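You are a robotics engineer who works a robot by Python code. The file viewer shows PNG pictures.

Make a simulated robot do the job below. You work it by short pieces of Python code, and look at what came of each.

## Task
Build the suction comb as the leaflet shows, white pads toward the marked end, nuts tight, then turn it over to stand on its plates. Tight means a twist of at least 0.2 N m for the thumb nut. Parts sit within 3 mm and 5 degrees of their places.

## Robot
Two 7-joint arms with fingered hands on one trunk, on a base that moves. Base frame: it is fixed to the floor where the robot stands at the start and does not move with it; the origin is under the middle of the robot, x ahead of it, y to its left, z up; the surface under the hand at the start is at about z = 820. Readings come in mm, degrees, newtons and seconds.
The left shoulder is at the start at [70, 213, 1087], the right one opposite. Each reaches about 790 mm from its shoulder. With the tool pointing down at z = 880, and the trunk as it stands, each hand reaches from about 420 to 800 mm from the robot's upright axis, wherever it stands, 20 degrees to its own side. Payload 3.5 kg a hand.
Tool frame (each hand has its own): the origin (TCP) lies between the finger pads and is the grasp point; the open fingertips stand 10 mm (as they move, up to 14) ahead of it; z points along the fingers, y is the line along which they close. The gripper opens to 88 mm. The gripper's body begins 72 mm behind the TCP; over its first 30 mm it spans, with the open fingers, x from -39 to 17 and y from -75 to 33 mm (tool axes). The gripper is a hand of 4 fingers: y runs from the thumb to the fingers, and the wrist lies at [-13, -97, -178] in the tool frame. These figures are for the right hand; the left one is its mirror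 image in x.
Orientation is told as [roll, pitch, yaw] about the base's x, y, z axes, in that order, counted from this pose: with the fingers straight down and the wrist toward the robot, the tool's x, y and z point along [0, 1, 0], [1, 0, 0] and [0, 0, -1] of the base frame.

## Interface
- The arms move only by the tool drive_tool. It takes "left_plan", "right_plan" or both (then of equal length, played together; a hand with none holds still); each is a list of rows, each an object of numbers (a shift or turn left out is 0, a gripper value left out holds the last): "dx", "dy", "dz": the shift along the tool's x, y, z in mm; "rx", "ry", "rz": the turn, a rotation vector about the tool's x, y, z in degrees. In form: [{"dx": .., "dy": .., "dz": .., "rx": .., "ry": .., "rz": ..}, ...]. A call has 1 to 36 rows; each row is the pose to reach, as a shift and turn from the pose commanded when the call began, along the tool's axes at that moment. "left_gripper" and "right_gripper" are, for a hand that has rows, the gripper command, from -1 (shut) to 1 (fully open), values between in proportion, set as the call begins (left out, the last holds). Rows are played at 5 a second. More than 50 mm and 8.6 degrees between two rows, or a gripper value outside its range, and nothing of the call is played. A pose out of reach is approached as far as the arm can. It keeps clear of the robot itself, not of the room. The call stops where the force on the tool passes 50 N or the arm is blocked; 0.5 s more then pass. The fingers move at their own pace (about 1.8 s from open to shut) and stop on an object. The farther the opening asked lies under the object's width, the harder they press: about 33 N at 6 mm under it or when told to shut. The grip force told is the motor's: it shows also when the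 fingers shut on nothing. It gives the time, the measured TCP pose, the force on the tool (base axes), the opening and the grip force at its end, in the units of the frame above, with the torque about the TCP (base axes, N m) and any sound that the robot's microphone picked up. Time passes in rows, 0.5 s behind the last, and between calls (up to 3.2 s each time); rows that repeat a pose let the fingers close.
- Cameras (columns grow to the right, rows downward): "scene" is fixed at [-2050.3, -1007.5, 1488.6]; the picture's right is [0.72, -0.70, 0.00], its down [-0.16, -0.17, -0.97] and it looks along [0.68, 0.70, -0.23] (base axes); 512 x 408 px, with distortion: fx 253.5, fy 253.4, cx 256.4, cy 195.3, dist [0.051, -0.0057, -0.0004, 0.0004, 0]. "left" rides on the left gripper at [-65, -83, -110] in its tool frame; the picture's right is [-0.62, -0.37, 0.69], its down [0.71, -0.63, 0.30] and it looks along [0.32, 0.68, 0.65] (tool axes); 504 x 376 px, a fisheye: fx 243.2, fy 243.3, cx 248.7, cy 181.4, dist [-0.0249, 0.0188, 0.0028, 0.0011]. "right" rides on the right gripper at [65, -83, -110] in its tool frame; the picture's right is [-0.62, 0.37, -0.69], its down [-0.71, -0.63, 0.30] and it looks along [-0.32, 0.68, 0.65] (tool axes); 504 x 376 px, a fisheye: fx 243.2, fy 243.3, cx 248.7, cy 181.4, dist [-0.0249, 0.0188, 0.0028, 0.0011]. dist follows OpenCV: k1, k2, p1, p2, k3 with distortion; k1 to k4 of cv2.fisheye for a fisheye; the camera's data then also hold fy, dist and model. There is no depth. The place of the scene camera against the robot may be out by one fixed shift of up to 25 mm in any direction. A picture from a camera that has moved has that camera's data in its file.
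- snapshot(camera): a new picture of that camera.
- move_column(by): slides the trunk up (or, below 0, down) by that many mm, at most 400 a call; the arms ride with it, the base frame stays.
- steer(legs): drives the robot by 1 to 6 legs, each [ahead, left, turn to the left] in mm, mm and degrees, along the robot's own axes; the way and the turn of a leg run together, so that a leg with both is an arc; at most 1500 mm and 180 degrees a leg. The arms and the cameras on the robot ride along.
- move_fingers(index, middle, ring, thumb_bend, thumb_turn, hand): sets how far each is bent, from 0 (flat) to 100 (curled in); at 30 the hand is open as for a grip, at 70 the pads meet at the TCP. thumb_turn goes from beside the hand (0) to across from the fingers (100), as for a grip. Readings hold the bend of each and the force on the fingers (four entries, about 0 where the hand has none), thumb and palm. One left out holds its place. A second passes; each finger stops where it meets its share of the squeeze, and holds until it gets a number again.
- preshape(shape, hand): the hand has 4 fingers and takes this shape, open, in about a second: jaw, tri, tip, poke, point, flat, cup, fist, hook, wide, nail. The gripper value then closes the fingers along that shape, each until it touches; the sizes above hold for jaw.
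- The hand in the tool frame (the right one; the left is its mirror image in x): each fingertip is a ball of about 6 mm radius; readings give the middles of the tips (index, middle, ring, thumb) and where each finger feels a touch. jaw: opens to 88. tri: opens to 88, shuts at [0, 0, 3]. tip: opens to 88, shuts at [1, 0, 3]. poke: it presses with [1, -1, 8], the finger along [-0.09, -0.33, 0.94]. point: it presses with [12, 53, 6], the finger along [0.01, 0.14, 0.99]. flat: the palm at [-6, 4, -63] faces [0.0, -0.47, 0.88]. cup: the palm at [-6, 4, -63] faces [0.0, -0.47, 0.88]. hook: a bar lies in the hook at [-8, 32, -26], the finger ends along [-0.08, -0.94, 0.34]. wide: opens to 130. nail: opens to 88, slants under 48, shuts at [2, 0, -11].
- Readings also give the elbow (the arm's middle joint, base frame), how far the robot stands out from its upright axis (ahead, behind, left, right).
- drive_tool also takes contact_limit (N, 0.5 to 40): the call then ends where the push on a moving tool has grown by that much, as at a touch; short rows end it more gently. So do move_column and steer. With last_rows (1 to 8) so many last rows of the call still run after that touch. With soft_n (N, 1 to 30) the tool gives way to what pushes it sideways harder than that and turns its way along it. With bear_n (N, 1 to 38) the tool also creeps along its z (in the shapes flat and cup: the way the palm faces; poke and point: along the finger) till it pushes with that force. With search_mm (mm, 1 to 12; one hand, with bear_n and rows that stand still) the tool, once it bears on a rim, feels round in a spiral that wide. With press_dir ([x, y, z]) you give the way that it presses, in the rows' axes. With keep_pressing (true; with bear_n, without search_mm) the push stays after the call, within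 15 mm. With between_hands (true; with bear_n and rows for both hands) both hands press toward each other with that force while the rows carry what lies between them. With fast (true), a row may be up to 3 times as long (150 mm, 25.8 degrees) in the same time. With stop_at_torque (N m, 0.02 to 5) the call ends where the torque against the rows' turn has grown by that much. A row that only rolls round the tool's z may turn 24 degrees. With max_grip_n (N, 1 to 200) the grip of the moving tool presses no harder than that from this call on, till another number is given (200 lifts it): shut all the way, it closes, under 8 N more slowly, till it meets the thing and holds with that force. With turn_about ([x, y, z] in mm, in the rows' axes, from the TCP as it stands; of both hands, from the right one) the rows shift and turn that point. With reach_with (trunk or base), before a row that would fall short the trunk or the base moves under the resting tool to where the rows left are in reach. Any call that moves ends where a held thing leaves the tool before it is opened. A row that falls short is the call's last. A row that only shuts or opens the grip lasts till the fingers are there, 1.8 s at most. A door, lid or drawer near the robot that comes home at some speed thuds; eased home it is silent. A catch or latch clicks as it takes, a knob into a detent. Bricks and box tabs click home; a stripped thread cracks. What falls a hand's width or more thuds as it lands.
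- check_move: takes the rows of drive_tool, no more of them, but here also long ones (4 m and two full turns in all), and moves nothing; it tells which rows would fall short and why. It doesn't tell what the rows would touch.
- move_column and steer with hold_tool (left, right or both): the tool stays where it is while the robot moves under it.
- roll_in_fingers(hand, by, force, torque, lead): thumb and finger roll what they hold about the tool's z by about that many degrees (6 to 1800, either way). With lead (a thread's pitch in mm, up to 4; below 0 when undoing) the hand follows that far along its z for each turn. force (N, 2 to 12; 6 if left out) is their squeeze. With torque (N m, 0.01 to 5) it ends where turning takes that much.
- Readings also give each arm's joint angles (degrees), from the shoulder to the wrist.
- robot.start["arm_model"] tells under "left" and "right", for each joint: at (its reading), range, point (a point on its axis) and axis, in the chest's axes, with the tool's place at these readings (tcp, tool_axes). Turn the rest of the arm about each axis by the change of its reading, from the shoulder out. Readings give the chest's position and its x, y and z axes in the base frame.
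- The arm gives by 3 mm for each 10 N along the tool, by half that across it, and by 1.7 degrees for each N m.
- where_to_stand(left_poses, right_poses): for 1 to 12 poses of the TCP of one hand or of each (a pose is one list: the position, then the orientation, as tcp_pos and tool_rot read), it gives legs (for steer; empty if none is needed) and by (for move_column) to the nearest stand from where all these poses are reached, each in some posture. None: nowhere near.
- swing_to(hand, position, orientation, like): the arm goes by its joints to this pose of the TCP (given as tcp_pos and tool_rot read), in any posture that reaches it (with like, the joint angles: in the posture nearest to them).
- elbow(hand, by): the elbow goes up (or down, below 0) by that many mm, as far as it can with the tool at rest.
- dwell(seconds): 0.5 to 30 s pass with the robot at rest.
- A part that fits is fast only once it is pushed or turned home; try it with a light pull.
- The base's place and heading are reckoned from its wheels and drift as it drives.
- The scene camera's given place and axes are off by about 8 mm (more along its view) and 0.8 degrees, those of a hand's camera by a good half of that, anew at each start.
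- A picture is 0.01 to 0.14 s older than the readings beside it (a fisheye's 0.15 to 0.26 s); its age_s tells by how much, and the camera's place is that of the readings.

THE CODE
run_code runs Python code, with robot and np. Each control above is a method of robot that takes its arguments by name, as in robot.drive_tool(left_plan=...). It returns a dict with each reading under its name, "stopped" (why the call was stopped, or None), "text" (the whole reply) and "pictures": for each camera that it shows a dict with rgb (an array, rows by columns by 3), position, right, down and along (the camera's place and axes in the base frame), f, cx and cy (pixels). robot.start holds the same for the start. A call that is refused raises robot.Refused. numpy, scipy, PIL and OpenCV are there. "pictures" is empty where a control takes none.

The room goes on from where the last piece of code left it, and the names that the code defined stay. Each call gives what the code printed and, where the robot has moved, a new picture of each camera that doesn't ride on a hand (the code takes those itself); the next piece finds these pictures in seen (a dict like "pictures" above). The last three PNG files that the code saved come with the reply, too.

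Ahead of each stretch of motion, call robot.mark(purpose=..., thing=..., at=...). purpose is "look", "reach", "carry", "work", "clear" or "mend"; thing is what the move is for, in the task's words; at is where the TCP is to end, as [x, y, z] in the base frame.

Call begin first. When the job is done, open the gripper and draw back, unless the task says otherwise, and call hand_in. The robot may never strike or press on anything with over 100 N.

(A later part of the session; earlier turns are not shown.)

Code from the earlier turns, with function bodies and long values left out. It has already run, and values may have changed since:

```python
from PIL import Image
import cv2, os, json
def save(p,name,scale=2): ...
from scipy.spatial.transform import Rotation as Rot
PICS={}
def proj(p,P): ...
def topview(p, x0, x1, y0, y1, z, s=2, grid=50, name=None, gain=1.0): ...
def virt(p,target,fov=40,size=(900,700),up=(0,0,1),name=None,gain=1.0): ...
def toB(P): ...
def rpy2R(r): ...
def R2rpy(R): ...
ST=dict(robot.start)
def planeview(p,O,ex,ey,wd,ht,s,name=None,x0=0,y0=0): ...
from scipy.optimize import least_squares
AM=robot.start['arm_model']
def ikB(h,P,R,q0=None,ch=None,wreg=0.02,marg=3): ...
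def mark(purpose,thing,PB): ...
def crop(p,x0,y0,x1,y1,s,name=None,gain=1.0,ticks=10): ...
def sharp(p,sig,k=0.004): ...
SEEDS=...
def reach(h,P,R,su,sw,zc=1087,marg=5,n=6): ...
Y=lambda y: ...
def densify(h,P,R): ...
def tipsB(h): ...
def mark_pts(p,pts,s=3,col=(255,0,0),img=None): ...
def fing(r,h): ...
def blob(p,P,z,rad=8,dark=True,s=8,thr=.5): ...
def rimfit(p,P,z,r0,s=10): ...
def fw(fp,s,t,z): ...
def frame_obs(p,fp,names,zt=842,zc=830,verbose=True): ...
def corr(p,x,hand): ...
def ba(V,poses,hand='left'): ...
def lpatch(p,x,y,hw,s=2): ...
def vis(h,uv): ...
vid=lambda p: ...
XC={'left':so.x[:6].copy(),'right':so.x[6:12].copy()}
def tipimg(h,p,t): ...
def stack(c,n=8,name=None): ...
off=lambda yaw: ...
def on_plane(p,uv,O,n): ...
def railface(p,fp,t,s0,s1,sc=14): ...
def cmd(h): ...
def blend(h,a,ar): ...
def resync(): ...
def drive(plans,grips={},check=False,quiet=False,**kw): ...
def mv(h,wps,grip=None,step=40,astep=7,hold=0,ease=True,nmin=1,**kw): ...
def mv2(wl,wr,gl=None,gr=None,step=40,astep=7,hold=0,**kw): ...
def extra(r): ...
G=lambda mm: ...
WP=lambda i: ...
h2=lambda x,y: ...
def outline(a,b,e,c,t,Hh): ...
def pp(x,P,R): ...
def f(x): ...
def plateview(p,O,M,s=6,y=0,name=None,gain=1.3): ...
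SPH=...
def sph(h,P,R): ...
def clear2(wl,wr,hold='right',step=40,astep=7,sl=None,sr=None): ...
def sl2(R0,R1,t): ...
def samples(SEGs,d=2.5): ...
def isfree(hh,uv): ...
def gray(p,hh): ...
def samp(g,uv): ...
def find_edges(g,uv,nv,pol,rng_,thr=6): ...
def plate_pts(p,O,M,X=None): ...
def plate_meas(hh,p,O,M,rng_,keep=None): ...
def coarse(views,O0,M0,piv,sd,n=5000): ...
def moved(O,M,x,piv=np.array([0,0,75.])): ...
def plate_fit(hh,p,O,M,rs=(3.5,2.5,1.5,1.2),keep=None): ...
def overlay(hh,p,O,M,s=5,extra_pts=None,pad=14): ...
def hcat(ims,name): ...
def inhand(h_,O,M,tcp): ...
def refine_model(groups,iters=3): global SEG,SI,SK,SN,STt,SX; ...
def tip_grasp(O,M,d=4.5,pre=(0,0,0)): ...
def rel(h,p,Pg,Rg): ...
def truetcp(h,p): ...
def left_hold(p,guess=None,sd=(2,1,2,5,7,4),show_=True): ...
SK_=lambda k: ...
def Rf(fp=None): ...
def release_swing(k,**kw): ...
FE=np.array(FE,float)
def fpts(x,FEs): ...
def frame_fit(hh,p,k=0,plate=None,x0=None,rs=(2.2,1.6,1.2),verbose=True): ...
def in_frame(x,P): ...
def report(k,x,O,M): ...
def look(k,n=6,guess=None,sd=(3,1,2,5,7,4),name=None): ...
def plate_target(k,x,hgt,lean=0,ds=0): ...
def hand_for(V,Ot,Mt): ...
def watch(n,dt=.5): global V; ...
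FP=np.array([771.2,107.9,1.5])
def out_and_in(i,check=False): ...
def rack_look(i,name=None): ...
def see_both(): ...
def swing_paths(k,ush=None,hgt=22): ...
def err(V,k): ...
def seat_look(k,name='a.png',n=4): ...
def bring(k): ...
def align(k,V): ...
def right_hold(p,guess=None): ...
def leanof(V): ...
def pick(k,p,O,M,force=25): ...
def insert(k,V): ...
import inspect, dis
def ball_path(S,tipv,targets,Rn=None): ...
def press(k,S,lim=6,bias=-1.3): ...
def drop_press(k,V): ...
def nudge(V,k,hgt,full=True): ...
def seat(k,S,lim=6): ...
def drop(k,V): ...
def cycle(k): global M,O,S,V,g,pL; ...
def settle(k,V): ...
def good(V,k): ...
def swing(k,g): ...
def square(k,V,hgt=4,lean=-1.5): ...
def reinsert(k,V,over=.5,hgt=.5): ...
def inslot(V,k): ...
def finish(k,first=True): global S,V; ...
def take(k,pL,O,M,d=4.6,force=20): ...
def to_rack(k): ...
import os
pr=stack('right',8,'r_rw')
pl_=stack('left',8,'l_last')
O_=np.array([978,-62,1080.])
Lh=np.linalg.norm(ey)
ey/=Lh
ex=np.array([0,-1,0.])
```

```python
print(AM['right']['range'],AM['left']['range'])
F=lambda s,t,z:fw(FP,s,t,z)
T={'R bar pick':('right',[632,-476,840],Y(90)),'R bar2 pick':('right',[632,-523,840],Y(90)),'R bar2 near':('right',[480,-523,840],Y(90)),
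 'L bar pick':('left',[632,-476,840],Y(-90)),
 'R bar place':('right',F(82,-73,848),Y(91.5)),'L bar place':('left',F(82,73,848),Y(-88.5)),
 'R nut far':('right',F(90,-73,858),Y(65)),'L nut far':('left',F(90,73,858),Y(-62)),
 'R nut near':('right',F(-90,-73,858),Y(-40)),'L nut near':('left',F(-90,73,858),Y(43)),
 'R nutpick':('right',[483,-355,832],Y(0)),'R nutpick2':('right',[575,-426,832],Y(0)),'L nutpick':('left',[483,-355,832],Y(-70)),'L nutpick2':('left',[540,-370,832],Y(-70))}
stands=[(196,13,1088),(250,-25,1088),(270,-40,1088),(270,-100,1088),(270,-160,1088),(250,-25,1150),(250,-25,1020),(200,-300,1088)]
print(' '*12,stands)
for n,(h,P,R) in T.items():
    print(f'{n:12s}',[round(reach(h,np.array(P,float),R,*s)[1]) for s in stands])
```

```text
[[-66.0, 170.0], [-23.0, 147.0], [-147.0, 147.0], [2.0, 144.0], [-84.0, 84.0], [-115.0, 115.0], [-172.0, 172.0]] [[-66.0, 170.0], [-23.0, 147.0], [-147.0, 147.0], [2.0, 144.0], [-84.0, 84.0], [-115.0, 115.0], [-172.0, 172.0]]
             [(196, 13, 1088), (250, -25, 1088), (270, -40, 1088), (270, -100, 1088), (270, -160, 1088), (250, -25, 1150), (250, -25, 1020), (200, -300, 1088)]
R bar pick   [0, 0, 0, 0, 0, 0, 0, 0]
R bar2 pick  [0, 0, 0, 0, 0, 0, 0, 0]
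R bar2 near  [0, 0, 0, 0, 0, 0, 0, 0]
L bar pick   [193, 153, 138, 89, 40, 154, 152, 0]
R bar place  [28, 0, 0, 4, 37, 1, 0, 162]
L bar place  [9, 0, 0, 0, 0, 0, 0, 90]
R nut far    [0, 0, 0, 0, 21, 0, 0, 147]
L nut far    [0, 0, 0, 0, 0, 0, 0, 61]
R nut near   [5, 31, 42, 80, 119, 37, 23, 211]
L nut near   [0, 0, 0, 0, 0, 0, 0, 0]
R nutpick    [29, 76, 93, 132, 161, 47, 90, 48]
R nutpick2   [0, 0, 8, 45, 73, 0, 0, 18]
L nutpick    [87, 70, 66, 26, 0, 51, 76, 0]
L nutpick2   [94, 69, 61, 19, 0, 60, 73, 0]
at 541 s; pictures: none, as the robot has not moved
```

```python
def reach2(h,P,R,su,sw,hd=0,zc=1088,marg=6,n=4):
    ch=(np.array([su,sw,zc],float),Rot.from_euler('z',hd,degrees=True).as_matrix());best=(None,1e9)
    for s in SEEDS[h][:n]:
        q,e=ikB(h,P,R,s,ch,wreg=0.004,marg=marg)
        if e<best[1]:best=(q,e)
        if e<1:break
    return best
import time;t0=time.time()
T2={'Rbar':('right',F(82,-73,848),[91.5]),'Lbar':('left',F(82,73,848),[-88.5]),'Rfar':('right',F(90,-73,858),[75]),'Lfar':('left',F(90,73,858),[-62]),'Lnear':('left',F(-90,73,858),[45]),
 'Lp1':('left',[483,-355,832],[-90,-70]),'Lp2':('left',[540,-370,832],[-90,-70]),'Rp1':('right',[486,-411,832],[40,70]),'Rp2':('right',[575,-426,832],[40])}
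print(list(T2))
for st in [(270,-100,0,1088),(270,-120,0,1088),(280,-110,0,1088),(280,-110,0,1130),(280,-110,0,1040),(280,-110,8,1088),(280,-110,-8,1088),(280,-140,10,1088),(280,-80,-10,1088)]:
    print(st,[round(min(reach2(h,np.array(P,float),Y(y),*st)[1] for y in ys)) for h,P,ys in T2.values()],round(time.time()-t0))
```

```text
['Rbar', 'Lbar', 'Rfar', 'Lfar', 'Lnear', 'Lp1', 'Lp2', 'Rp1', 'Rp2']
(270, -100, 0, 1088) [6, 0, 0, 0, 0, 15, 11, 12, 0] 5
(270, -120, 0, 1088) [17, 0, 5, 0, 0, 1, 0, 25, 7] 10
(280, -110, 0, 1088) [5, 0, 0, 0, 0, 12, 5, 23, 7] 15
(280, -110, 0, 1130) [10, 0, 0, 0, 0, 5, 2, 9, 0] 20
(280, -110, 0, 1040) [2, 0, 0, 0, 5, 13, 6, 33, 16] 24
(280, -110, 8, 1088) [0, 0, 0, 0, 0, 37, 38, 26, 14] 29
(280, -110, -8, 1088) [46, 0, 34, 0, 24, 0, 0, 14, 0] 32
(280, -140, 10, 1088) [0, 0, 0, 0, 0, 23, 22, 47, 34] 36
(280, -80, -10, 1088) [40, 0, 27, 0, 31, 0, 0, 0, 0] 40
at 541 s; pictures: none, as the robot has not moved
```

```python
TL={'Lbarpick':([640,-476,840],[-90]),'Lbar':(F(90,73,848),[-88.5]),'Lfar':(F(90,73,858),[-62]),'Lfar2':(F(90,73,858),[-90]),'Lnear':(F(-90,73,858),[45]),'Lnear2':(F(-90,73,858),[65]),'Lp1':([483,-355,832],[-70]),'Lp2':([540,-370,832],[-70])}
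print(list(TL))
for st in [(280,-200,0,1088),(280,-220,0,1088),(280,-240,0,1088),(260,-220,0,1088),(280,-200,-6,1088),(280,-220,0,1040)]:
    print(st,[round(min(reach2('left',np.array(P,float),Y(y),*st)[1] for y in ys)) for P,ys in TL.values()])
TR={'Rfar60':(F(90,-73,858),[60]),'Rfar80':(F(90,-73,858),[80]),'Rnear35':(F(-90,-73,858),[-35]),'Rnear50':(F(-90,-73,858),[-50]),'Rp1':([486,-411,832],[0,20,40]),'Rp2':([575,-426,832],[0,30])}
print(list(TR))
for st in [(196,13,0,1088),(196,35,0,1088),(180,40,0,1088),(190,50,0,1088),(196,13,-8,1088),(196,13,8,1088),(196,35,0,1040)]:
    print(st,[round(min(reach2('right',np.array(P,float),Y(y),*st)[1] for y in ys)) for P,ys in TR.values()])
for st in [(250,-25,0,1088),(262,-35,0,1088),(270,-40,0,1088)]:
    print(st,[round(reach2('right',F(90,-73,z),rpy2R((0,0,y))@Rot.from_euler('y',a,degrees=True).as_matrix(),*st)[1]) for z,y,a in((848,91.5,0),(870,98,0),(870,91.5,8),(870,91.5,-8),(870,91.5,-14))])
print((Y(91.5)@Rot.from_euler('y',8,degrees=True).as_matrix())[:,0])
```

```text
['Lbarpick', 'Lbar', 'Lfar', 'Lfar2', 'Lnear', 'Lnear2', 'Lp1', 'Lp2']
(280, -200, 0, 1088) [12, 0, 0, 0, 0, 0, 0, 0]
(280, -220, 0, 1088) [0, 5, 0, 6, 0, 0, 0, 0]
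(280, -240, 0, 1088) [0, 13, 0, 14, 0, 0, 0, 0]
(260, -220, 0, 1088) [0, 20, 0, 21, 0, 0, 0, 0]
(280, -200, -6, 1088) [0, 0, 0, 0, 0, 0, 0, 0]
(280, -220, 0, 1040) [0, 3, 0, 4, 0, 0, 0, 0]
['Rfar60', 'Rfar80', 'Rnear35', 'Rnear50', 'Rp1', 'Rp2']
(196, 13, 0, 1088) [0, 18, 1, 26, 0, 0]
(196, 35, 0, 1088) [0, 14, 0, 12, 0, 0]
(180, 40, 0, 1088) [0, 26, 0, 10, 0, 0]
(190, 50, 0, 1088) [0, 17, 0, 3, 0, 0]
(196, 13, -8, 1088) [20, 44, 28, 55, 0, 0]
(196, 13, 8, 1088) [0, 0, 0, 0, 0, 0]
(196, 35, 0, 1040) [0, 12, 0, 10, 0, 0]
(250, -25, 0, 1088) [0, 7, 18, 0, 0]
(262, -35, 0, 1088) [0, 0, 11, 0, 0]
(270, -40, 0, 1088) [0, 0, 6, 0, 0]
[-0.98992873 -0.0259222   0.1391731 ]
at 541 s; pictures: none, as the robot has not moved
```

```python
ims=[topview(sharp(PICS[n],.8),430,680,-550,-320,848,2.2,50) for n in('R0','R1','R6')];hcat(ims,'a.png')
print('raw' in PICS['R1'],'raw' in PICS['R6'],PICS['R1']['position'],XC)
```

```text
False False [ 410.83246397 -410.07685444 1194.4       ] {'left': array([-0.59433124, -3.99210753,  1.08582027, -0.3224153 ,  0.01803371,  0.43967308]), 'right': array([-0.96117873, -0.35040969, -3.05713623,  0.03479597,  0.14246274,  0.12914178])}
at 541 s; pictures: a.png
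```

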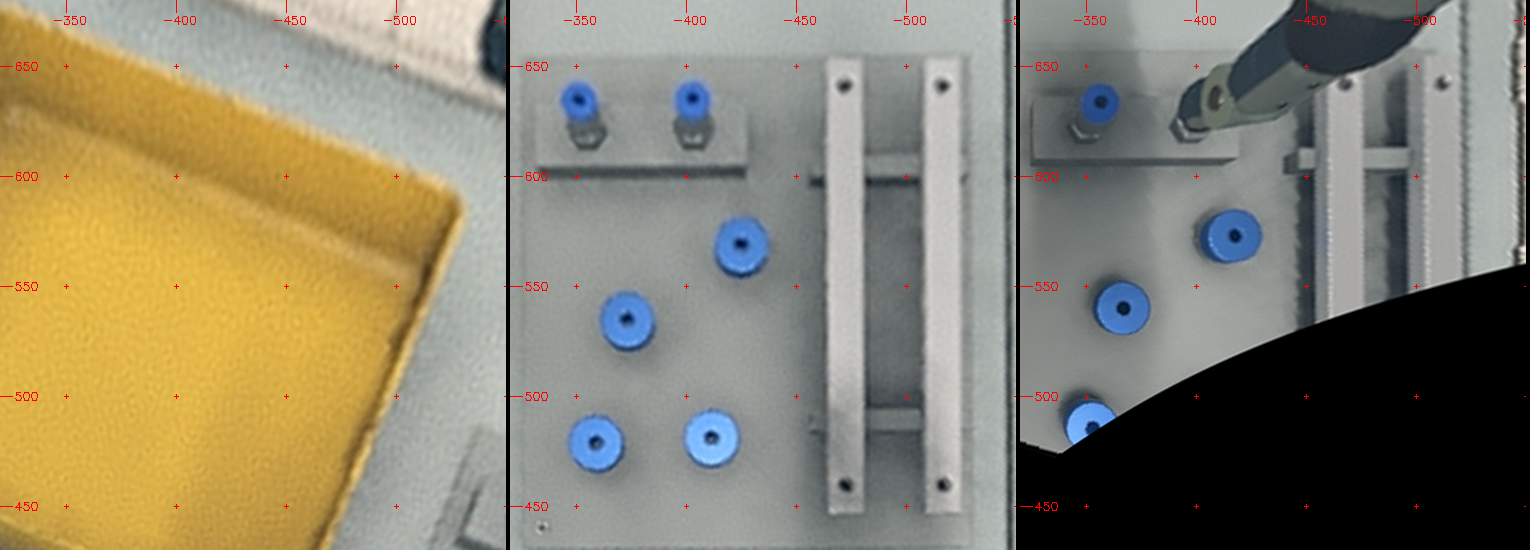

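```python
P,R=cmd('left');wl=[(P+[-2,0,30],R),(np.array([670,175,1065.]),Y(-15))]
Pr,Rr=cmd('right');tgt=np.array([641,-515,888.])
wr=[(np.array([615,-380,1020.]),Y(90)),(tgt+[-3,8,35],Y(90)),(tgt,Y(90))]
print(clear2(wl,wr,None)[0]);assert mv2(wl,wr,check=True)
mark('reach','the first bar',tgt)
r=mv2(wl,wr,gl=G(32),gr=G(32),hold=2)
p=stack('right',8,'r_bar0');q=sharp(p,.8)
a=topview(q,430,680,-560,-440,848,4,20);b=cv2.resize(q['rgb'],None,fx=2.2,fy=2.2,interpolation=cv2.INTER_CUBIC);hcat([a,b],'a.png')
```

```text
[ 85 118 157 204 252 301 350 398 444 490 537 585 608 618]
every row is in reach
t 545.1 stopped None
left B [ 669.6  175.1 1063.6] rpyB [  0.3  -0.1 -15. ] F [-0.1  0.3 -1.2] T [0.01 0.   0.04] open 32.3 grip 0.0 q [159.4, 36.1, 44.0, 117.9, 47.7, -14.2, -25.3]
right B [ 643.4 -514.2  886.8] rpyB [-0.3 -0.1 90.1] F [-0.4  0.5 -0.5] T [ 0.02 -0.02 -0.02] open 30.5 grip 0.0 q [116.2, 50.4, 7.5, 40.5, 18.1, -93.2, -147.5]
at 545 s; pictures: scene, a.png
```

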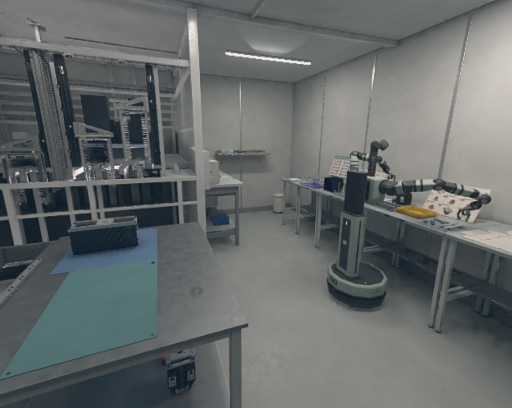

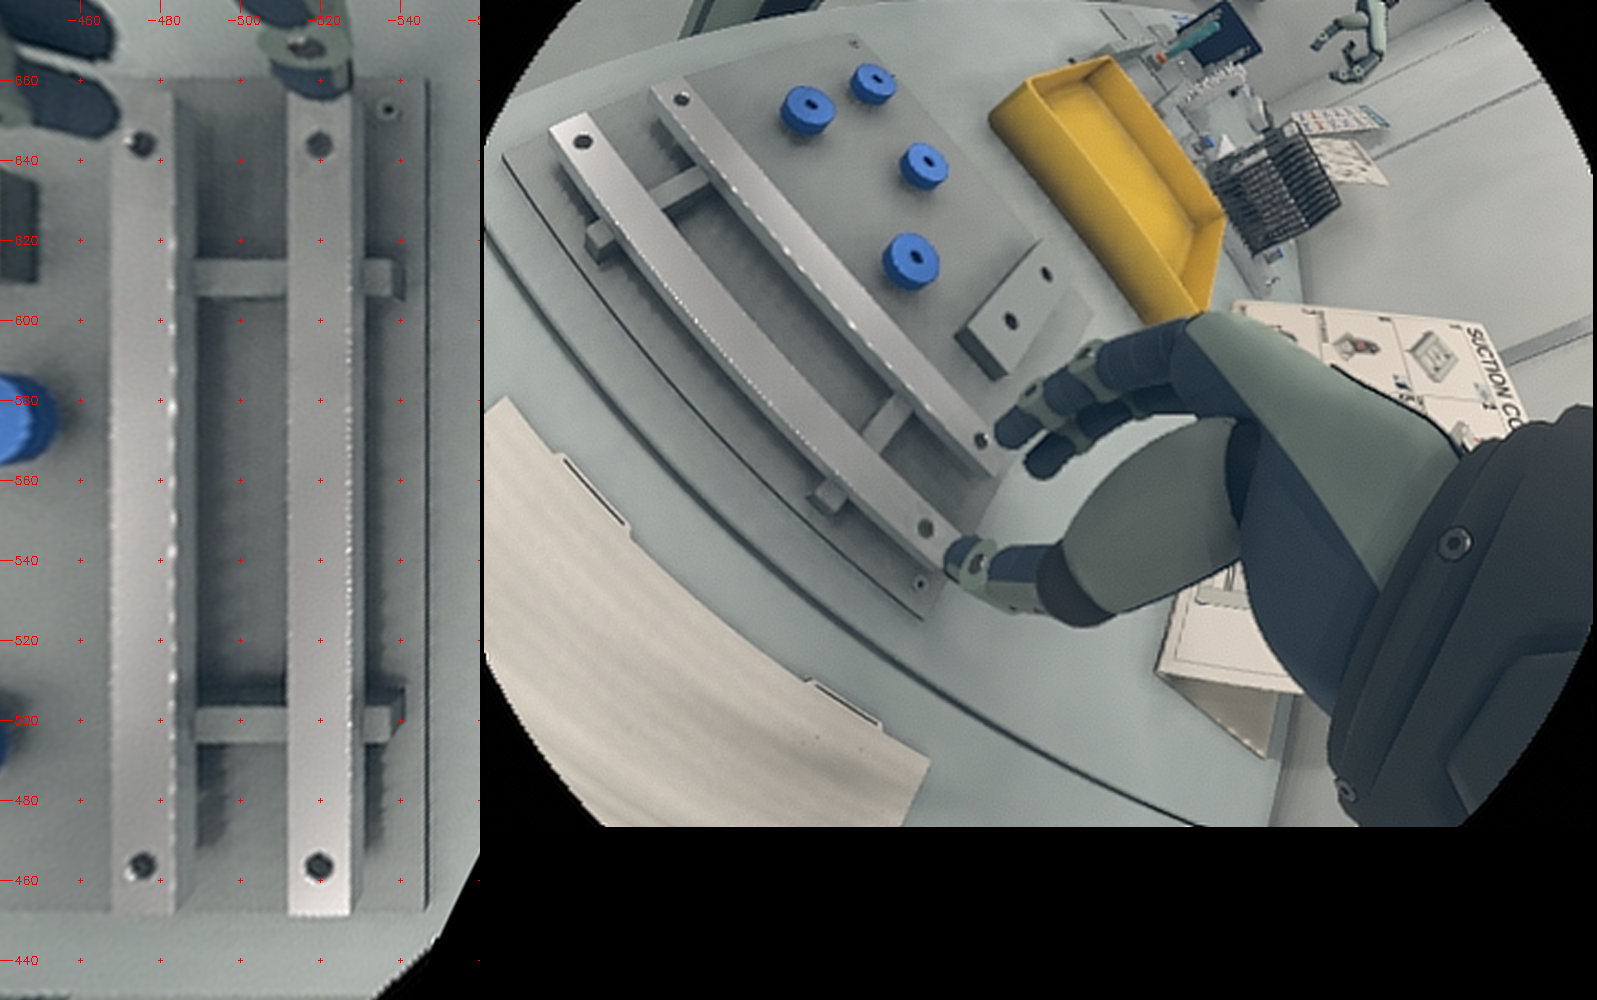

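```python
a=topview(q,630,660,-535,-505,848,16,5);b=topview(q,448,478,-535,-505,848,16,5)
c=virt(q,[572,-425,832],16,(480,480))['rgb'];hcat([a,b,c],'a.png')
ql=sharp(PICS['l_last'],.5)
a=virt(ql,F(-90,-73,852),12,(480,480))['rgb'];b=virt(ql,F(-90,73,852),10,(480,480))['rgb'];c=virt(ql,F(90,-73,852),9,(480,480))['rgb'];hcat([a,b,c],'b.png')
for P_ in(F(-90,-73,852),F(-90,73,852),F(90,-73,852)):print(np.linalg.norm(P_-ql['position']))
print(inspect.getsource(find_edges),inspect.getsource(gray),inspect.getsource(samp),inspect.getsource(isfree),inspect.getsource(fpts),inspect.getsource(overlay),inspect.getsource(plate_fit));print(np.unique(FE[:,6]),FE.shape)
for i in np.unique(FE[:,6]): 
    e=FE[FE[:,6]==i];print(int(i),len(e),e[0,:6].round(1),e[-1,:2].round(1))
```

```text
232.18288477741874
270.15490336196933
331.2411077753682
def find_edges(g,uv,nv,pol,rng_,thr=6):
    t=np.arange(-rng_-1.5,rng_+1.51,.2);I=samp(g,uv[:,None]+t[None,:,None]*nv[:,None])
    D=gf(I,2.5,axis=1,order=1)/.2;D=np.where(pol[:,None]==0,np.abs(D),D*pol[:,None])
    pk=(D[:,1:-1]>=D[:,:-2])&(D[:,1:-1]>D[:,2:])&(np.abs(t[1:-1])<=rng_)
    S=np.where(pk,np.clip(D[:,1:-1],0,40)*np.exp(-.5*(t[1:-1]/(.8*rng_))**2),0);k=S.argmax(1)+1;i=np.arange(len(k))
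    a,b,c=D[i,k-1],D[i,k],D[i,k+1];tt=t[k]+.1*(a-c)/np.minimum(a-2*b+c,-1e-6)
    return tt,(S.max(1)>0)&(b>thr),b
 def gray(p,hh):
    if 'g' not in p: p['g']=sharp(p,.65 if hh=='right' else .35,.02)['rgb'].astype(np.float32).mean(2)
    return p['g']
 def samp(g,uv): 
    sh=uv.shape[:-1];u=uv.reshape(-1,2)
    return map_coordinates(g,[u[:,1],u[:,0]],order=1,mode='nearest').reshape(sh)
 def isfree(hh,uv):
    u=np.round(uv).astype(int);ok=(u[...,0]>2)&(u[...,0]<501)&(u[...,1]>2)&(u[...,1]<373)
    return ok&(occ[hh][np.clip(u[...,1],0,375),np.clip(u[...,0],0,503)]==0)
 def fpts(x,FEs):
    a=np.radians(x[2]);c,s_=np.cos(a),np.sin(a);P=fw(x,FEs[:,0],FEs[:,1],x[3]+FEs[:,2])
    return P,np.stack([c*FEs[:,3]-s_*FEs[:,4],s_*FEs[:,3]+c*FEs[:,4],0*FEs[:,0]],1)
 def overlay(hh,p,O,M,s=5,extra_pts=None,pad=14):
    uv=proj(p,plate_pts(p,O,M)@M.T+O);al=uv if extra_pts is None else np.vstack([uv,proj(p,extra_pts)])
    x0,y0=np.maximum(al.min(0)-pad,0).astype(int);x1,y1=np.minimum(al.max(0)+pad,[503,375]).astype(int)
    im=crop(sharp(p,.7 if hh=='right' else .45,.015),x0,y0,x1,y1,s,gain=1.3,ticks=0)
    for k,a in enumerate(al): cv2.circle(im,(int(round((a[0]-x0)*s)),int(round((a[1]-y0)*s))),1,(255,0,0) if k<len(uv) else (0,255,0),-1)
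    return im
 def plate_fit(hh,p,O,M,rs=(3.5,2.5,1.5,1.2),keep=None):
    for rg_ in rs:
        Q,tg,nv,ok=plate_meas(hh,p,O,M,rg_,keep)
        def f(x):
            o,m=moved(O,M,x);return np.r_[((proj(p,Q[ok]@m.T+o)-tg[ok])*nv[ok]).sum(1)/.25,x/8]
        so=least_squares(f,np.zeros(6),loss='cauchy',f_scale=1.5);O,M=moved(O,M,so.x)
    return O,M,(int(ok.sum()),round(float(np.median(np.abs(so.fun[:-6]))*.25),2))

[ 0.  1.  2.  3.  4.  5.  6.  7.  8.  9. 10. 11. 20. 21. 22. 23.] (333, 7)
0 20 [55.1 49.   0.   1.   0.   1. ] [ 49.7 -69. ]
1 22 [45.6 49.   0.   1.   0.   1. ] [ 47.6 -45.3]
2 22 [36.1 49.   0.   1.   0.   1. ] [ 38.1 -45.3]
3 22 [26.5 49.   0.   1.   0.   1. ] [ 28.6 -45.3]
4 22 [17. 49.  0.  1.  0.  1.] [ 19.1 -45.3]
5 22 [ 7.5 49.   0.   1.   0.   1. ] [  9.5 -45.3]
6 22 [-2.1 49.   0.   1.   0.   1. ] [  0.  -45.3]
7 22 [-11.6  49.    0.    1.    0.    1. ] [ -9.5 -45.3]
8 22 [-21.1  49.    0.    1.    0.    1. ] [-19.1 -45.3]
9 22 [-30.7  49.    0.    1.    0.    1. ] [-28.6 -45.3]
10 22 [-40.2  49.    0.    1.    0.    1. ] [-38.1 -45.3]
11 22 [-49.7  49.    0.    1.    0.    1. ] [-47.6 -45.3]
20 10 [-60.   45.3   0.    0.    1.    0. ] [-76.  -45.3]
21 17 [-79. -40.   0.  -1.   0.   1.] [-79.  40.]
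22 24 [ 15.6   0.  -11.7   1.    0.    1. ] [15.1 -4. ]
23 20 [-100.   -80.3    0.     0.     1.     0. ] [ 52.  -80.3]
at 545 s; pictures: a.png, b.png
```

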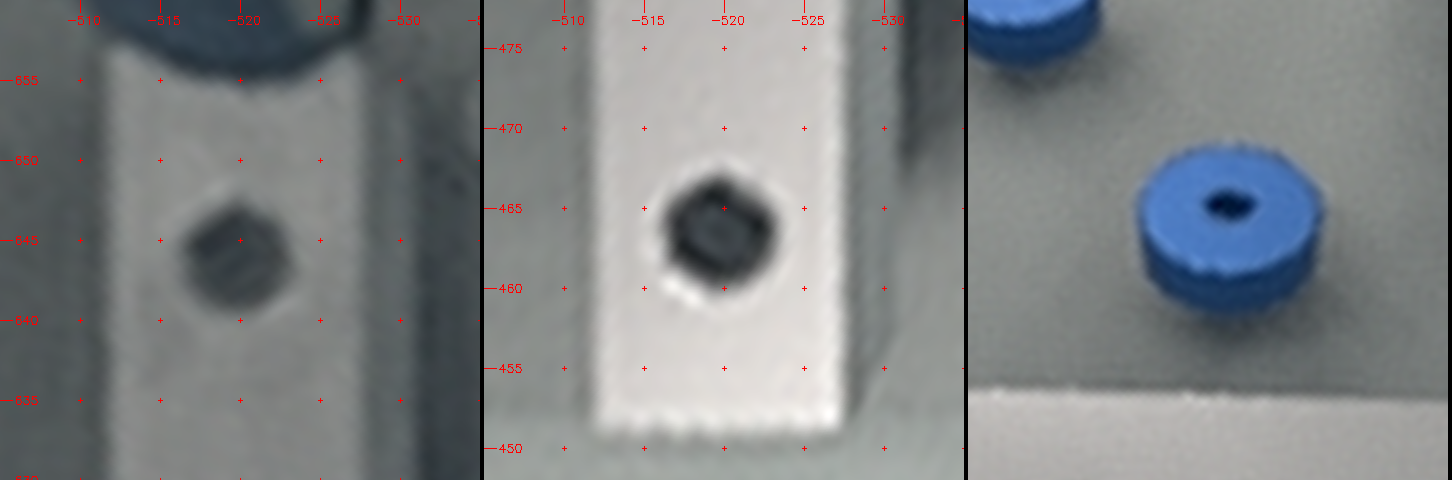

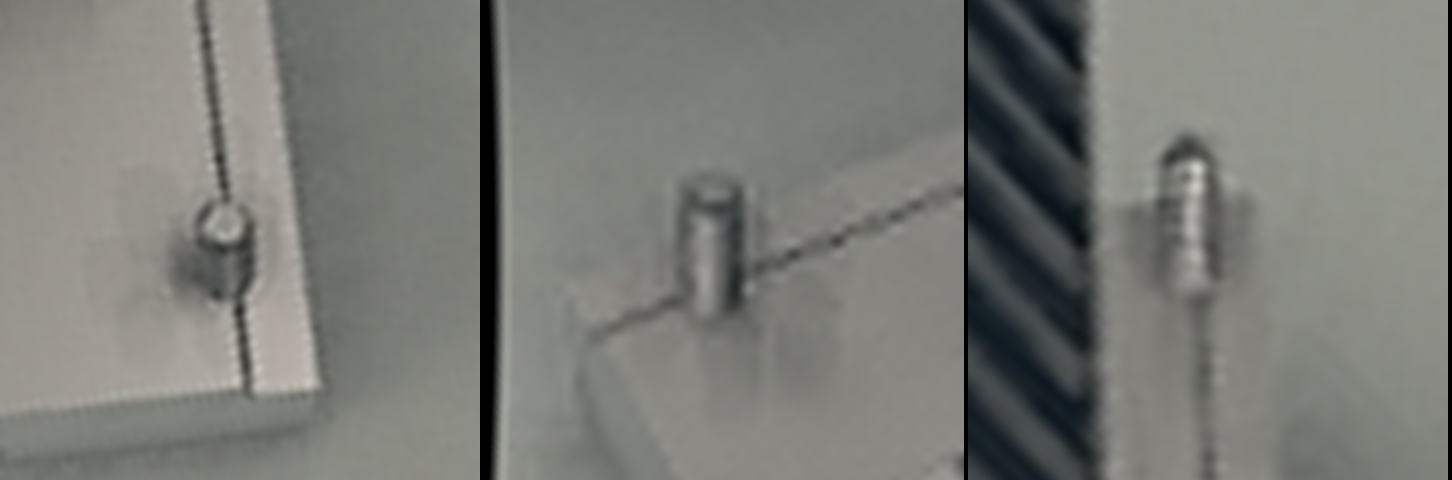

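```python
# bar model: origin at the gripped hole on the top face, x toward the other hole, z up
def barmodel(W=8.0,RH_=3.45):
    E=[]
    for x in np.arange(-10,191,4.):
        E+=[(x,W,0,0,1,0,0),(x,-W,0,0,-1,0,0)]
    for y in np.arange(-6,6.1,1.5): E+=[(192.5,y,0,1,0,0,0),(-12.5,y,0,-1,0,0,0)]
    for c in(0,180):
        for a in np.linspace(0,2*np.pi,20,endpoint=False): E.append((c+RH_*np.cos(a),RH_*np.sin(a),0,np.cos(a),np.sin(a),0,1))
    return np.array(E)
BE=barmodel()
def bar_fit(h,p,O,M,rs=(3,2,1.4,1.2),E=None,mask=None,sd=(4,4,4,1.5,4,4),verbose=True):
    E=BE if E is None else E;g=gray(p,h);O0,M0=O.copy(),M.copy();x=np.zeros(6)
    def mvd(x): return O0+M0@x[:3],M0@Rot.from_rotvec(np.radians(x[3:])).as_matrix()
    for rg_ in rs:
        O,M=mvd(x);P=E[:,:3]@M.T+O;N=E[:,3:6]@M.T;uv=proj(p,P);T_=np.cross(M[:,2],N);tv=proj(p,P+.3*T_)-uv
        nv=np.stack([tv[:,1],-tv[:,0]],1);nv/=np.linalg.norm(nv,axis=1)[:,None];nv*=np.sign(((proj(p,P+.3*N)-uv)*nv).sum(1))[:,None]
        t,ok,b=find_edges(g,uv,nv,E[:,6],rg_,3);ok&=(np.hypot(uv[:,0]-p['cx'],uv[:,1]-p['cy'])<247)&(uv[:,1]>3)&(uv[:,0]>3)&(uv[:,0]<500)
        if mask is not None: ok&=mask(E,uv)
        tg=uv+t[:,None]*nv
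        def f(y):
            o,m=mvd(y);return np.r_[((proj(p,E[ok,:3]@m.T+o)-tg[ok])*nv[ok]).sum(1)/.25,y/np.array(sd)]
        so=least_squares(f,x,loss='cauchy',f_scale=1.5);x=so.x
    O,M=mvd(x)
    if verbose: print('bar fit',int(ok.sum()),round(float(np.median(np.abs(so.fun[:-6]))*.25),2),'holes',O.round(1),(O+180*M[:,0]).round(1),'roll',round(float(np.degrees(M[2,1])),1))
    return O,M,E[ok,:3]@M.T+O
def ovl(h,p,pts,s=4,name=None,pad=12,pts2=None):
    uv=proj(p,pts);al=uv if pts2 is None else np.vstack([uv,proj(p,pts2)])
    x0,y0=np.maximum(al.min(0)-pad,0).astype(int);x1,y1=np.minimum(al.max(0)+pad,[503,375]).astype(int)
    im=crop(sharp(p,.7 if h=='right' else .45,.015),x0,y0,x1,y1,s,gain=1.2,ticks=0)
    for j,a in enumerate(al): cv2.circle(im,(int(round((a[0]-x0)*s)),int(round((a[1]-y0)*s))),1,(255,0,0) if j<len(uv) else (0,255,0),-1)
    if name: hcat([im],name)
    return im
Mb=np.array([[-1,0,0],[0,-1,0],[0,0,1.]]).T
Ob,Mb,pts=bar_fit('right',p,np.array([643.8,-519.7,848.]),Mb,mask=lambda E,uv:E[:,0]>-8,sd=(4,4,4,.3,.3,3));ovl('right',p,pts,4,'a.png')
P,R=truetcp('right',p);print(P,R2rpy(R))
for dx in(176,170,165):
    for dz in(-1.3,8,-10):
        uv=proj(p,P+R@[dx,0,dz]);print(dx,dz,uv.round(),np.hypot(uv[0]-p['cx'],uv[1]-p['cy']).round())
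```

```text
bar fit 144 0.09 holes [ 643.6 -520.   848.4] [ 463.6 -519.8  848.2] roll 2.0
[ 642.15242601 -517.24839868  887.31628182] [-0.14130429 -0.18021925 90.05034997]
176 -1.3 [57. 23.] 249.0
176 8 [54. 34.] 244.0
176 -10 [59. 12.] 254.0
170 -1.3 [61. 29.] 242.0
170 8 [59. 39.] 237.0
170 -10 [64. 18.] 247.0
165 -1.3 [65. 33.] 236.0
165 8 [62. 44.] 232.0
165 -10 [67. 23.] 241.0
at 545 s; pictures: a.png
```

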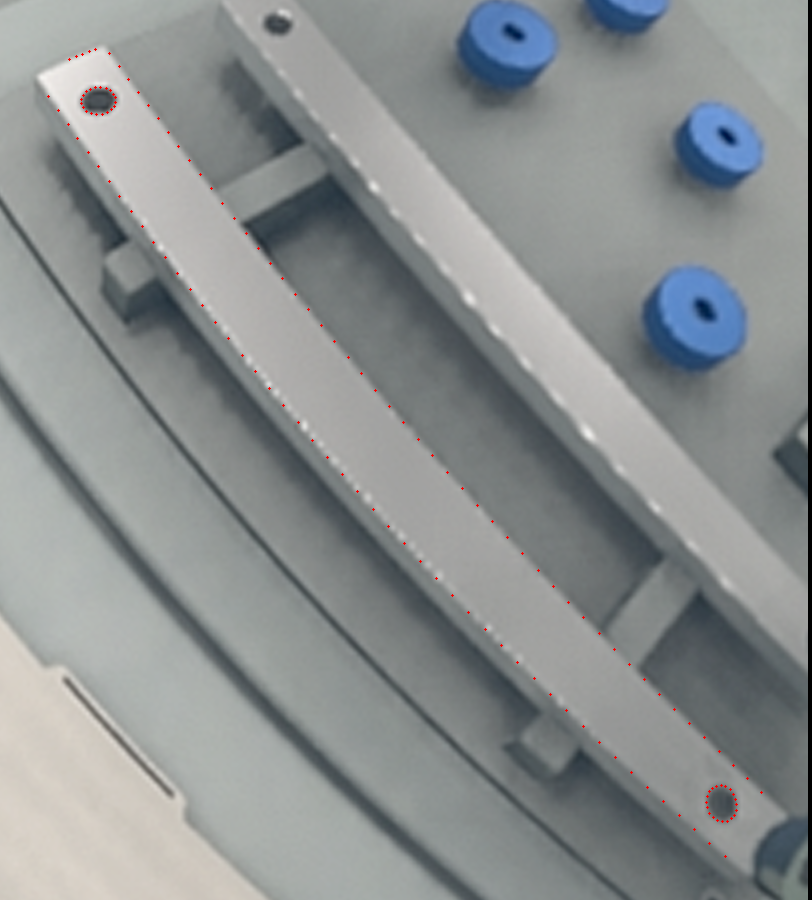

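```python
Pg=Ob+7*Mb[:,0]+[0,0,-1.0];Pt,Rt=rel('right',p,Pg,Y(90));print(Pt.round(1),R2rpy(Rt))
mark('reach','the first bar',Pt)
r=mv('right',[(Pt+[0,0,16],Rt),(Pt,Rt)],step=9,hold=2,quiet=True);print(r['stopped'],toB(r['right_wrist_force']).round(1))
p=stack('right',5);Ob,Mb,pts=bar_fit('right',p,Ob,Mb,mask=lambda E,uv:E[:,0]>14,sd=(3,3,2,.3,.3,1));P,R=truetcp('right',p)
print('bar in hand',(R.T@(Ob-P)).round(1),(R.T@Mb[:,0]).round(3),ST['right_fingertips']);ovl('right',p,pts,4,'a.png',pad=40)
F0=toB(r['right_wrist_force']);T0=toB(r['right_torque']);print(F0,T0,r.get('right_mean force'))
```

```text
[ 636.9 -517.4  847.4] [ 0.06618454  0.15522829 89.97480936]
None [ 0.6 -0.2 -1. ]
bar fit 96 0.09 holes [ 643.5 -520.8  849.4] [ 463.5 -520.7  848.5] roll 2.0
bar in hand [-6.7 -0.9 -0.9] [1.    0.004 0.003] [[7.7, 20.7, 3.6], [-6.5, 22.1, 2.4], [-21.6, -6.1, -47.4], [-0.2, -21.9, 1.7]]
[ 0.61438732 -0.18035581 -1.        ] [ 0.03321383  0.02443034 -0.02      ] [-0.23, 0.0, 0.04]
at 547 s; pictures: scene, a.png
```

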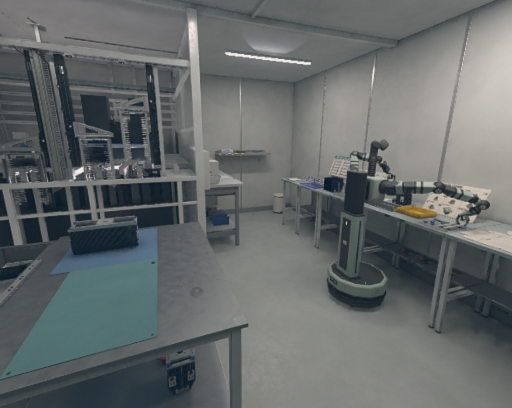

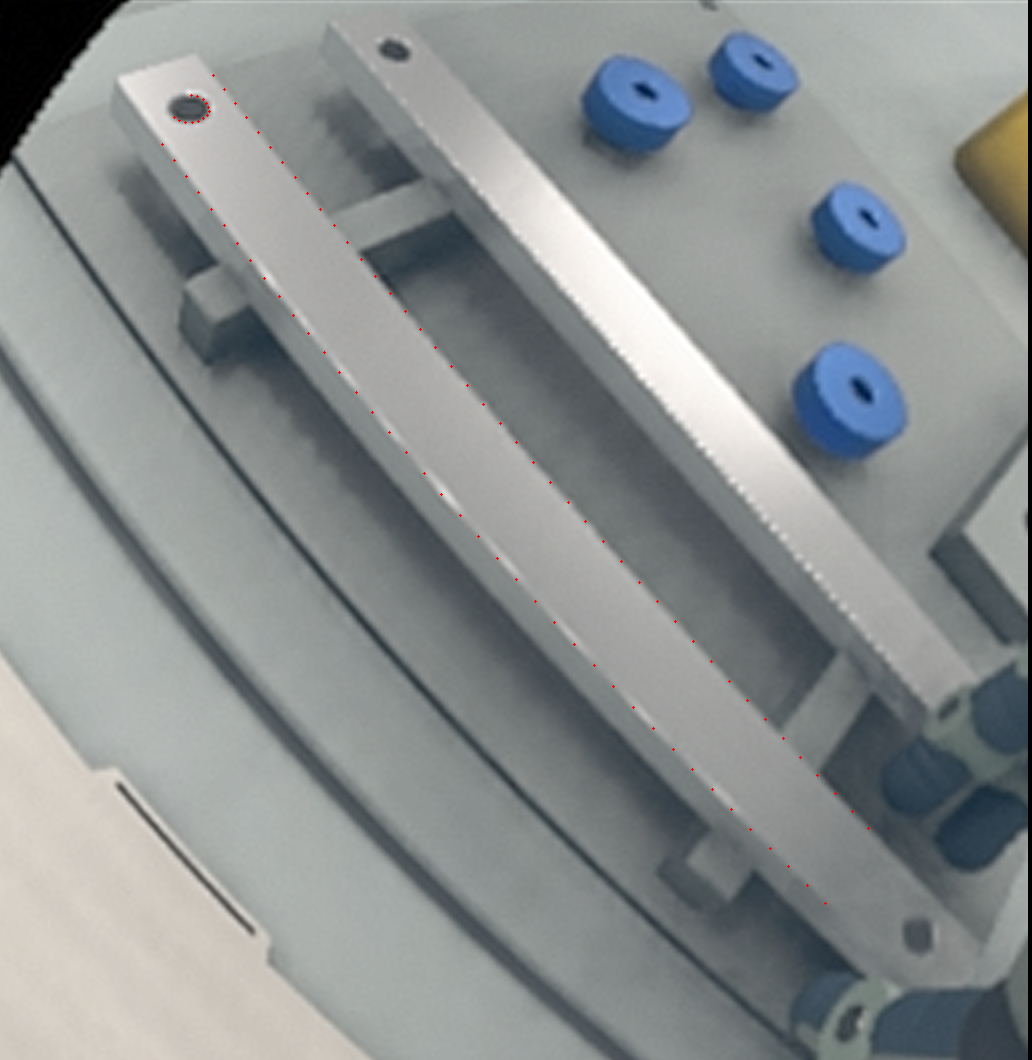

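```python
src=inspect.getsource(bar_fit).replace('<247','<268');exec(src)
def bar_hand(h,p,guess,wide=False,verbose=True):
    """bar pose from the holes (coarse search) and its edges; guess=(O,M) in the tool frame"""
    P,R=truetcp(h,p);g=gray(p,h);O,M=P+R@guess[0],R@guess[1]
    E=BE[(BE[:,0]>8)];best=(-1e9,None);rng=(np.arange(-14,14.1,.4) if wide else np.arange(-3,3.1,.3))
    hole=E[:,6]!=0
    for a in rng:
        for b in rng:
            m=M@Rot.from_rotvec(np.radians([0,a,b])).as_matrix();o=O+M[:,0]*7-m[:,0]*7;Q=E[:,:3]@m.T+o;N=E[:,3:6]@m.T
            d=samp(g,proj(p,Q+N*.9))-samp(g,proj(p,Q-N*.9));sc=np.clip(np.abs(d[~hole]),0,25).sum()+2*np.clip(d[hole],-60,60).sum()
            if sc>best[0]:best=(sc,o,m)
    O,M,pts=bar_fit(h,p,best[1],best[2],rs=(3.5,2.5,1.6,1.2),mask=lambda E,uv:(E[:,0]>12)|(E[:,6]!=0),sd=(3,3,2,4,3,3),verbose=verbose)
    gO,gM=R.T@(O-P),R.T@M
    if verbose: print('  in hand',gO.round(1),'distal',(gO+180*gM[:,0]).round(1))
    return O,M,pts,(gO,gM)
gb=(R.T@(Ob-P),R.T@Mb)
Pc,Rc=cmd('right')
r=mv('right',[(Pc+[0,-.7,0],Rc)],grip=-1,hold=4,max_grip_n=25,quiet=True);print(r['right_finger_force'],r['right_finger forces'],r['right_touch'],toB(r['right_wrist_force']).round(1))
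assert min(r['right_finger forces'][:2])>4
Pc,Rc=cmd('right');mark('carry','the first bar',Pc+[0,0,45])
r=mv('right',[(Pc+[0,0,6],Rc),(Pc+[0,0,45],Rc)],step=8,hold=3,quiet=True);print(r['stopped'],r['right_finger forces'],r['right_touch'],r['right_fingertips'],r.get('right_mean force'),toB(r['right_torque']))
p=stack('right',5);Ob,Mb,pts,gb=bar_hand('right',p,gb,True);ovl('right',p,pts,4,'a.png',pad=25)
```

```text
Traceback (most recent call last):
  File "code141", line 19, in <module>
    r=mv('right',[(Pc+[0,-.7,0],Rc)],grip=-1,hold=4,max_grip_n=25,quiet=True);print(r['right_finger_force'],r['right_finger forces'],r['right_touch'],toB(r['right_wrist_force']).round(1))
                                                                                                                                     ~^^^^^^^^^^^^^^^
KeyError: 'right_touch'
at 549 s; pictures: scene
```

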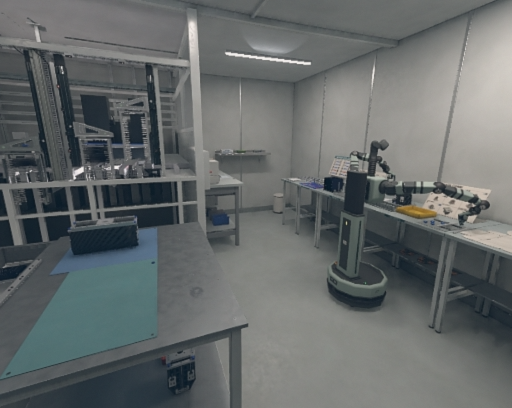

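```python
print(r['right_finger_force'],r['right_finger forces'],r['right_fingertips'],r['right_opening'],r['stopped'])
p=stack('right',5);Ob,Mb,pts,gb=bar_hand('right',p,gb,False);ovl('right',p,pts,4,'a.png',pad=25)
```

```text
13.1 [0.0, 0.0, 0.1, 0.0, 0.0, 0.0] [[8.7, 2.3, 4.0], [-7.9, -2.9, 0.7], [-21.6, -6.1, -47.4], [1.0, 7.1, -2.2]] 0.0 stopped in row 5 (right hand): the held thing left the tool; the commanded pose is now the measured one
bar fit 45 0.23 holes [ 635.8 -531.7  862.9] [ 457.6 -509.8  849.6] roll -8.3
  in hand [  0.9 -11.8 -14.5] distal [179.   10.7  -1.6]
at 549 s; pictures: a.png
```

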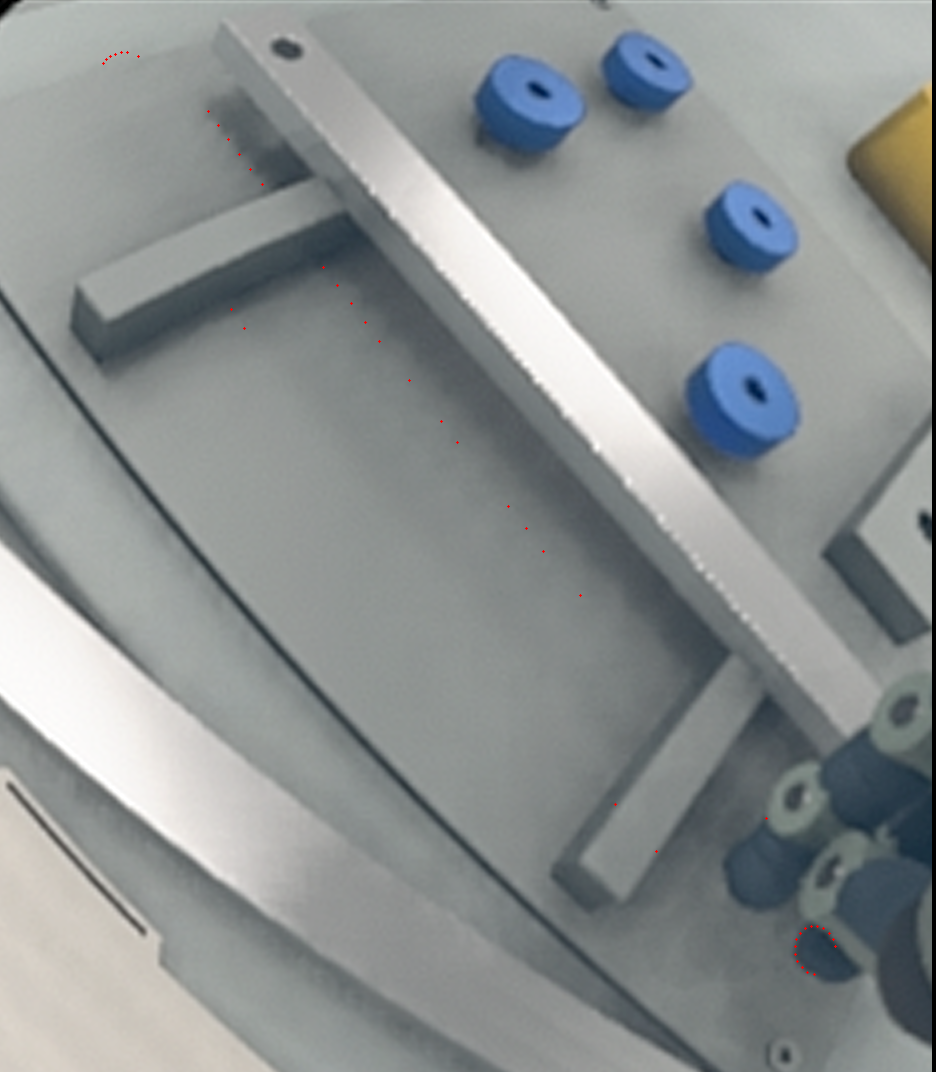

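```python
print(r['text'])
p=stack('right',6,'r_mishap');q=sharp(p,.8);save(q,'a.png',3)
s_=stack('scene',6);crop(s_,400,170,512,260,9,'b.png')
```

```text
time_s: 549.2
left_tcp_pos: [686.0, -92.0, 1063.6]
left_tool_rot: [0.3, -0.1, -37.3]
left_wrist_force: [0.8, -0.1, 0.1]
left_mean force: [-0.01, 0.43, -0.25]
left_torque: [-0.02, 0.01, 0.01]
left_opening: 32.3
left_finger_force: 0.2
left_shape: tri
left_bend: [56.0, 56.0, 95.0, 55.0, 100.0]
left_finger forces: [0.1, 0.1, 0.1, 0.0, 0.0, 0.0]
left_fingertips: [[-6.4, 21.6, 3.5], [6.6, 22.5, 2.4], [20.4, -6.3, -45.6], [-0.7, -22.8, 1.9]]
left_joint angles: [159.4, 36.1, 44.0, 117.9, 47.7, -14.2, -25.3]
left_elbow: [488.7, 215.3, 1323.0]
right_tcp_pos: [393.5, -720.0, 847.7]
right_tool_rot: [-0.3, -0.1, 67.8]
right_wrist_force: [1.2, -0.7, -0.1]
right_mean force: [0.0, 0.04, 0.63]
right_torque: [0.01, 0.02, -0.03]
right_opening: 0.0
right_finger_force: 13.1
right_shape: tri
right_bend: [69.0, 73.0, 95.0, 74.0, 100.0]
right_finger forces: [0.0, 0.0, 0.1, 0.0, 0.0, 0.0]
right_fingertips: [[8.7, 2.3, 4.0], [-7.9, -2.9, 0.7], [-21.6, -6.1, -47.4], [1.0, 7.1, -2.2]]
right_joint angles: [110.0, 52.4, 11.4, 40.1, 15.2, -90.0, -147.2]
right_elbow: [242.8, -565.9, 1128.2]
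right joints allow a turn about the tool's z of: [230.0, -30.0]
trunk travel left (down, up): [-656.0, 184.0]
robot x, y, heading: [181.1, -58.7, -22.6]
stands out: [531.0, 265.0, 444.0, 688.0]
chest position: [184.4, -59.9, 1092.9]
chest axes: [[0.9229, -0.3851, -0.0028], [0.3851, 0.9229, 0.0011], [0.0021, -0.0021, 1.0]]
stopped in row 5 (right hand): the held thing left the tool; the commanded pose is now the measured one
at 549 s; pictures: a.png, b.png
```

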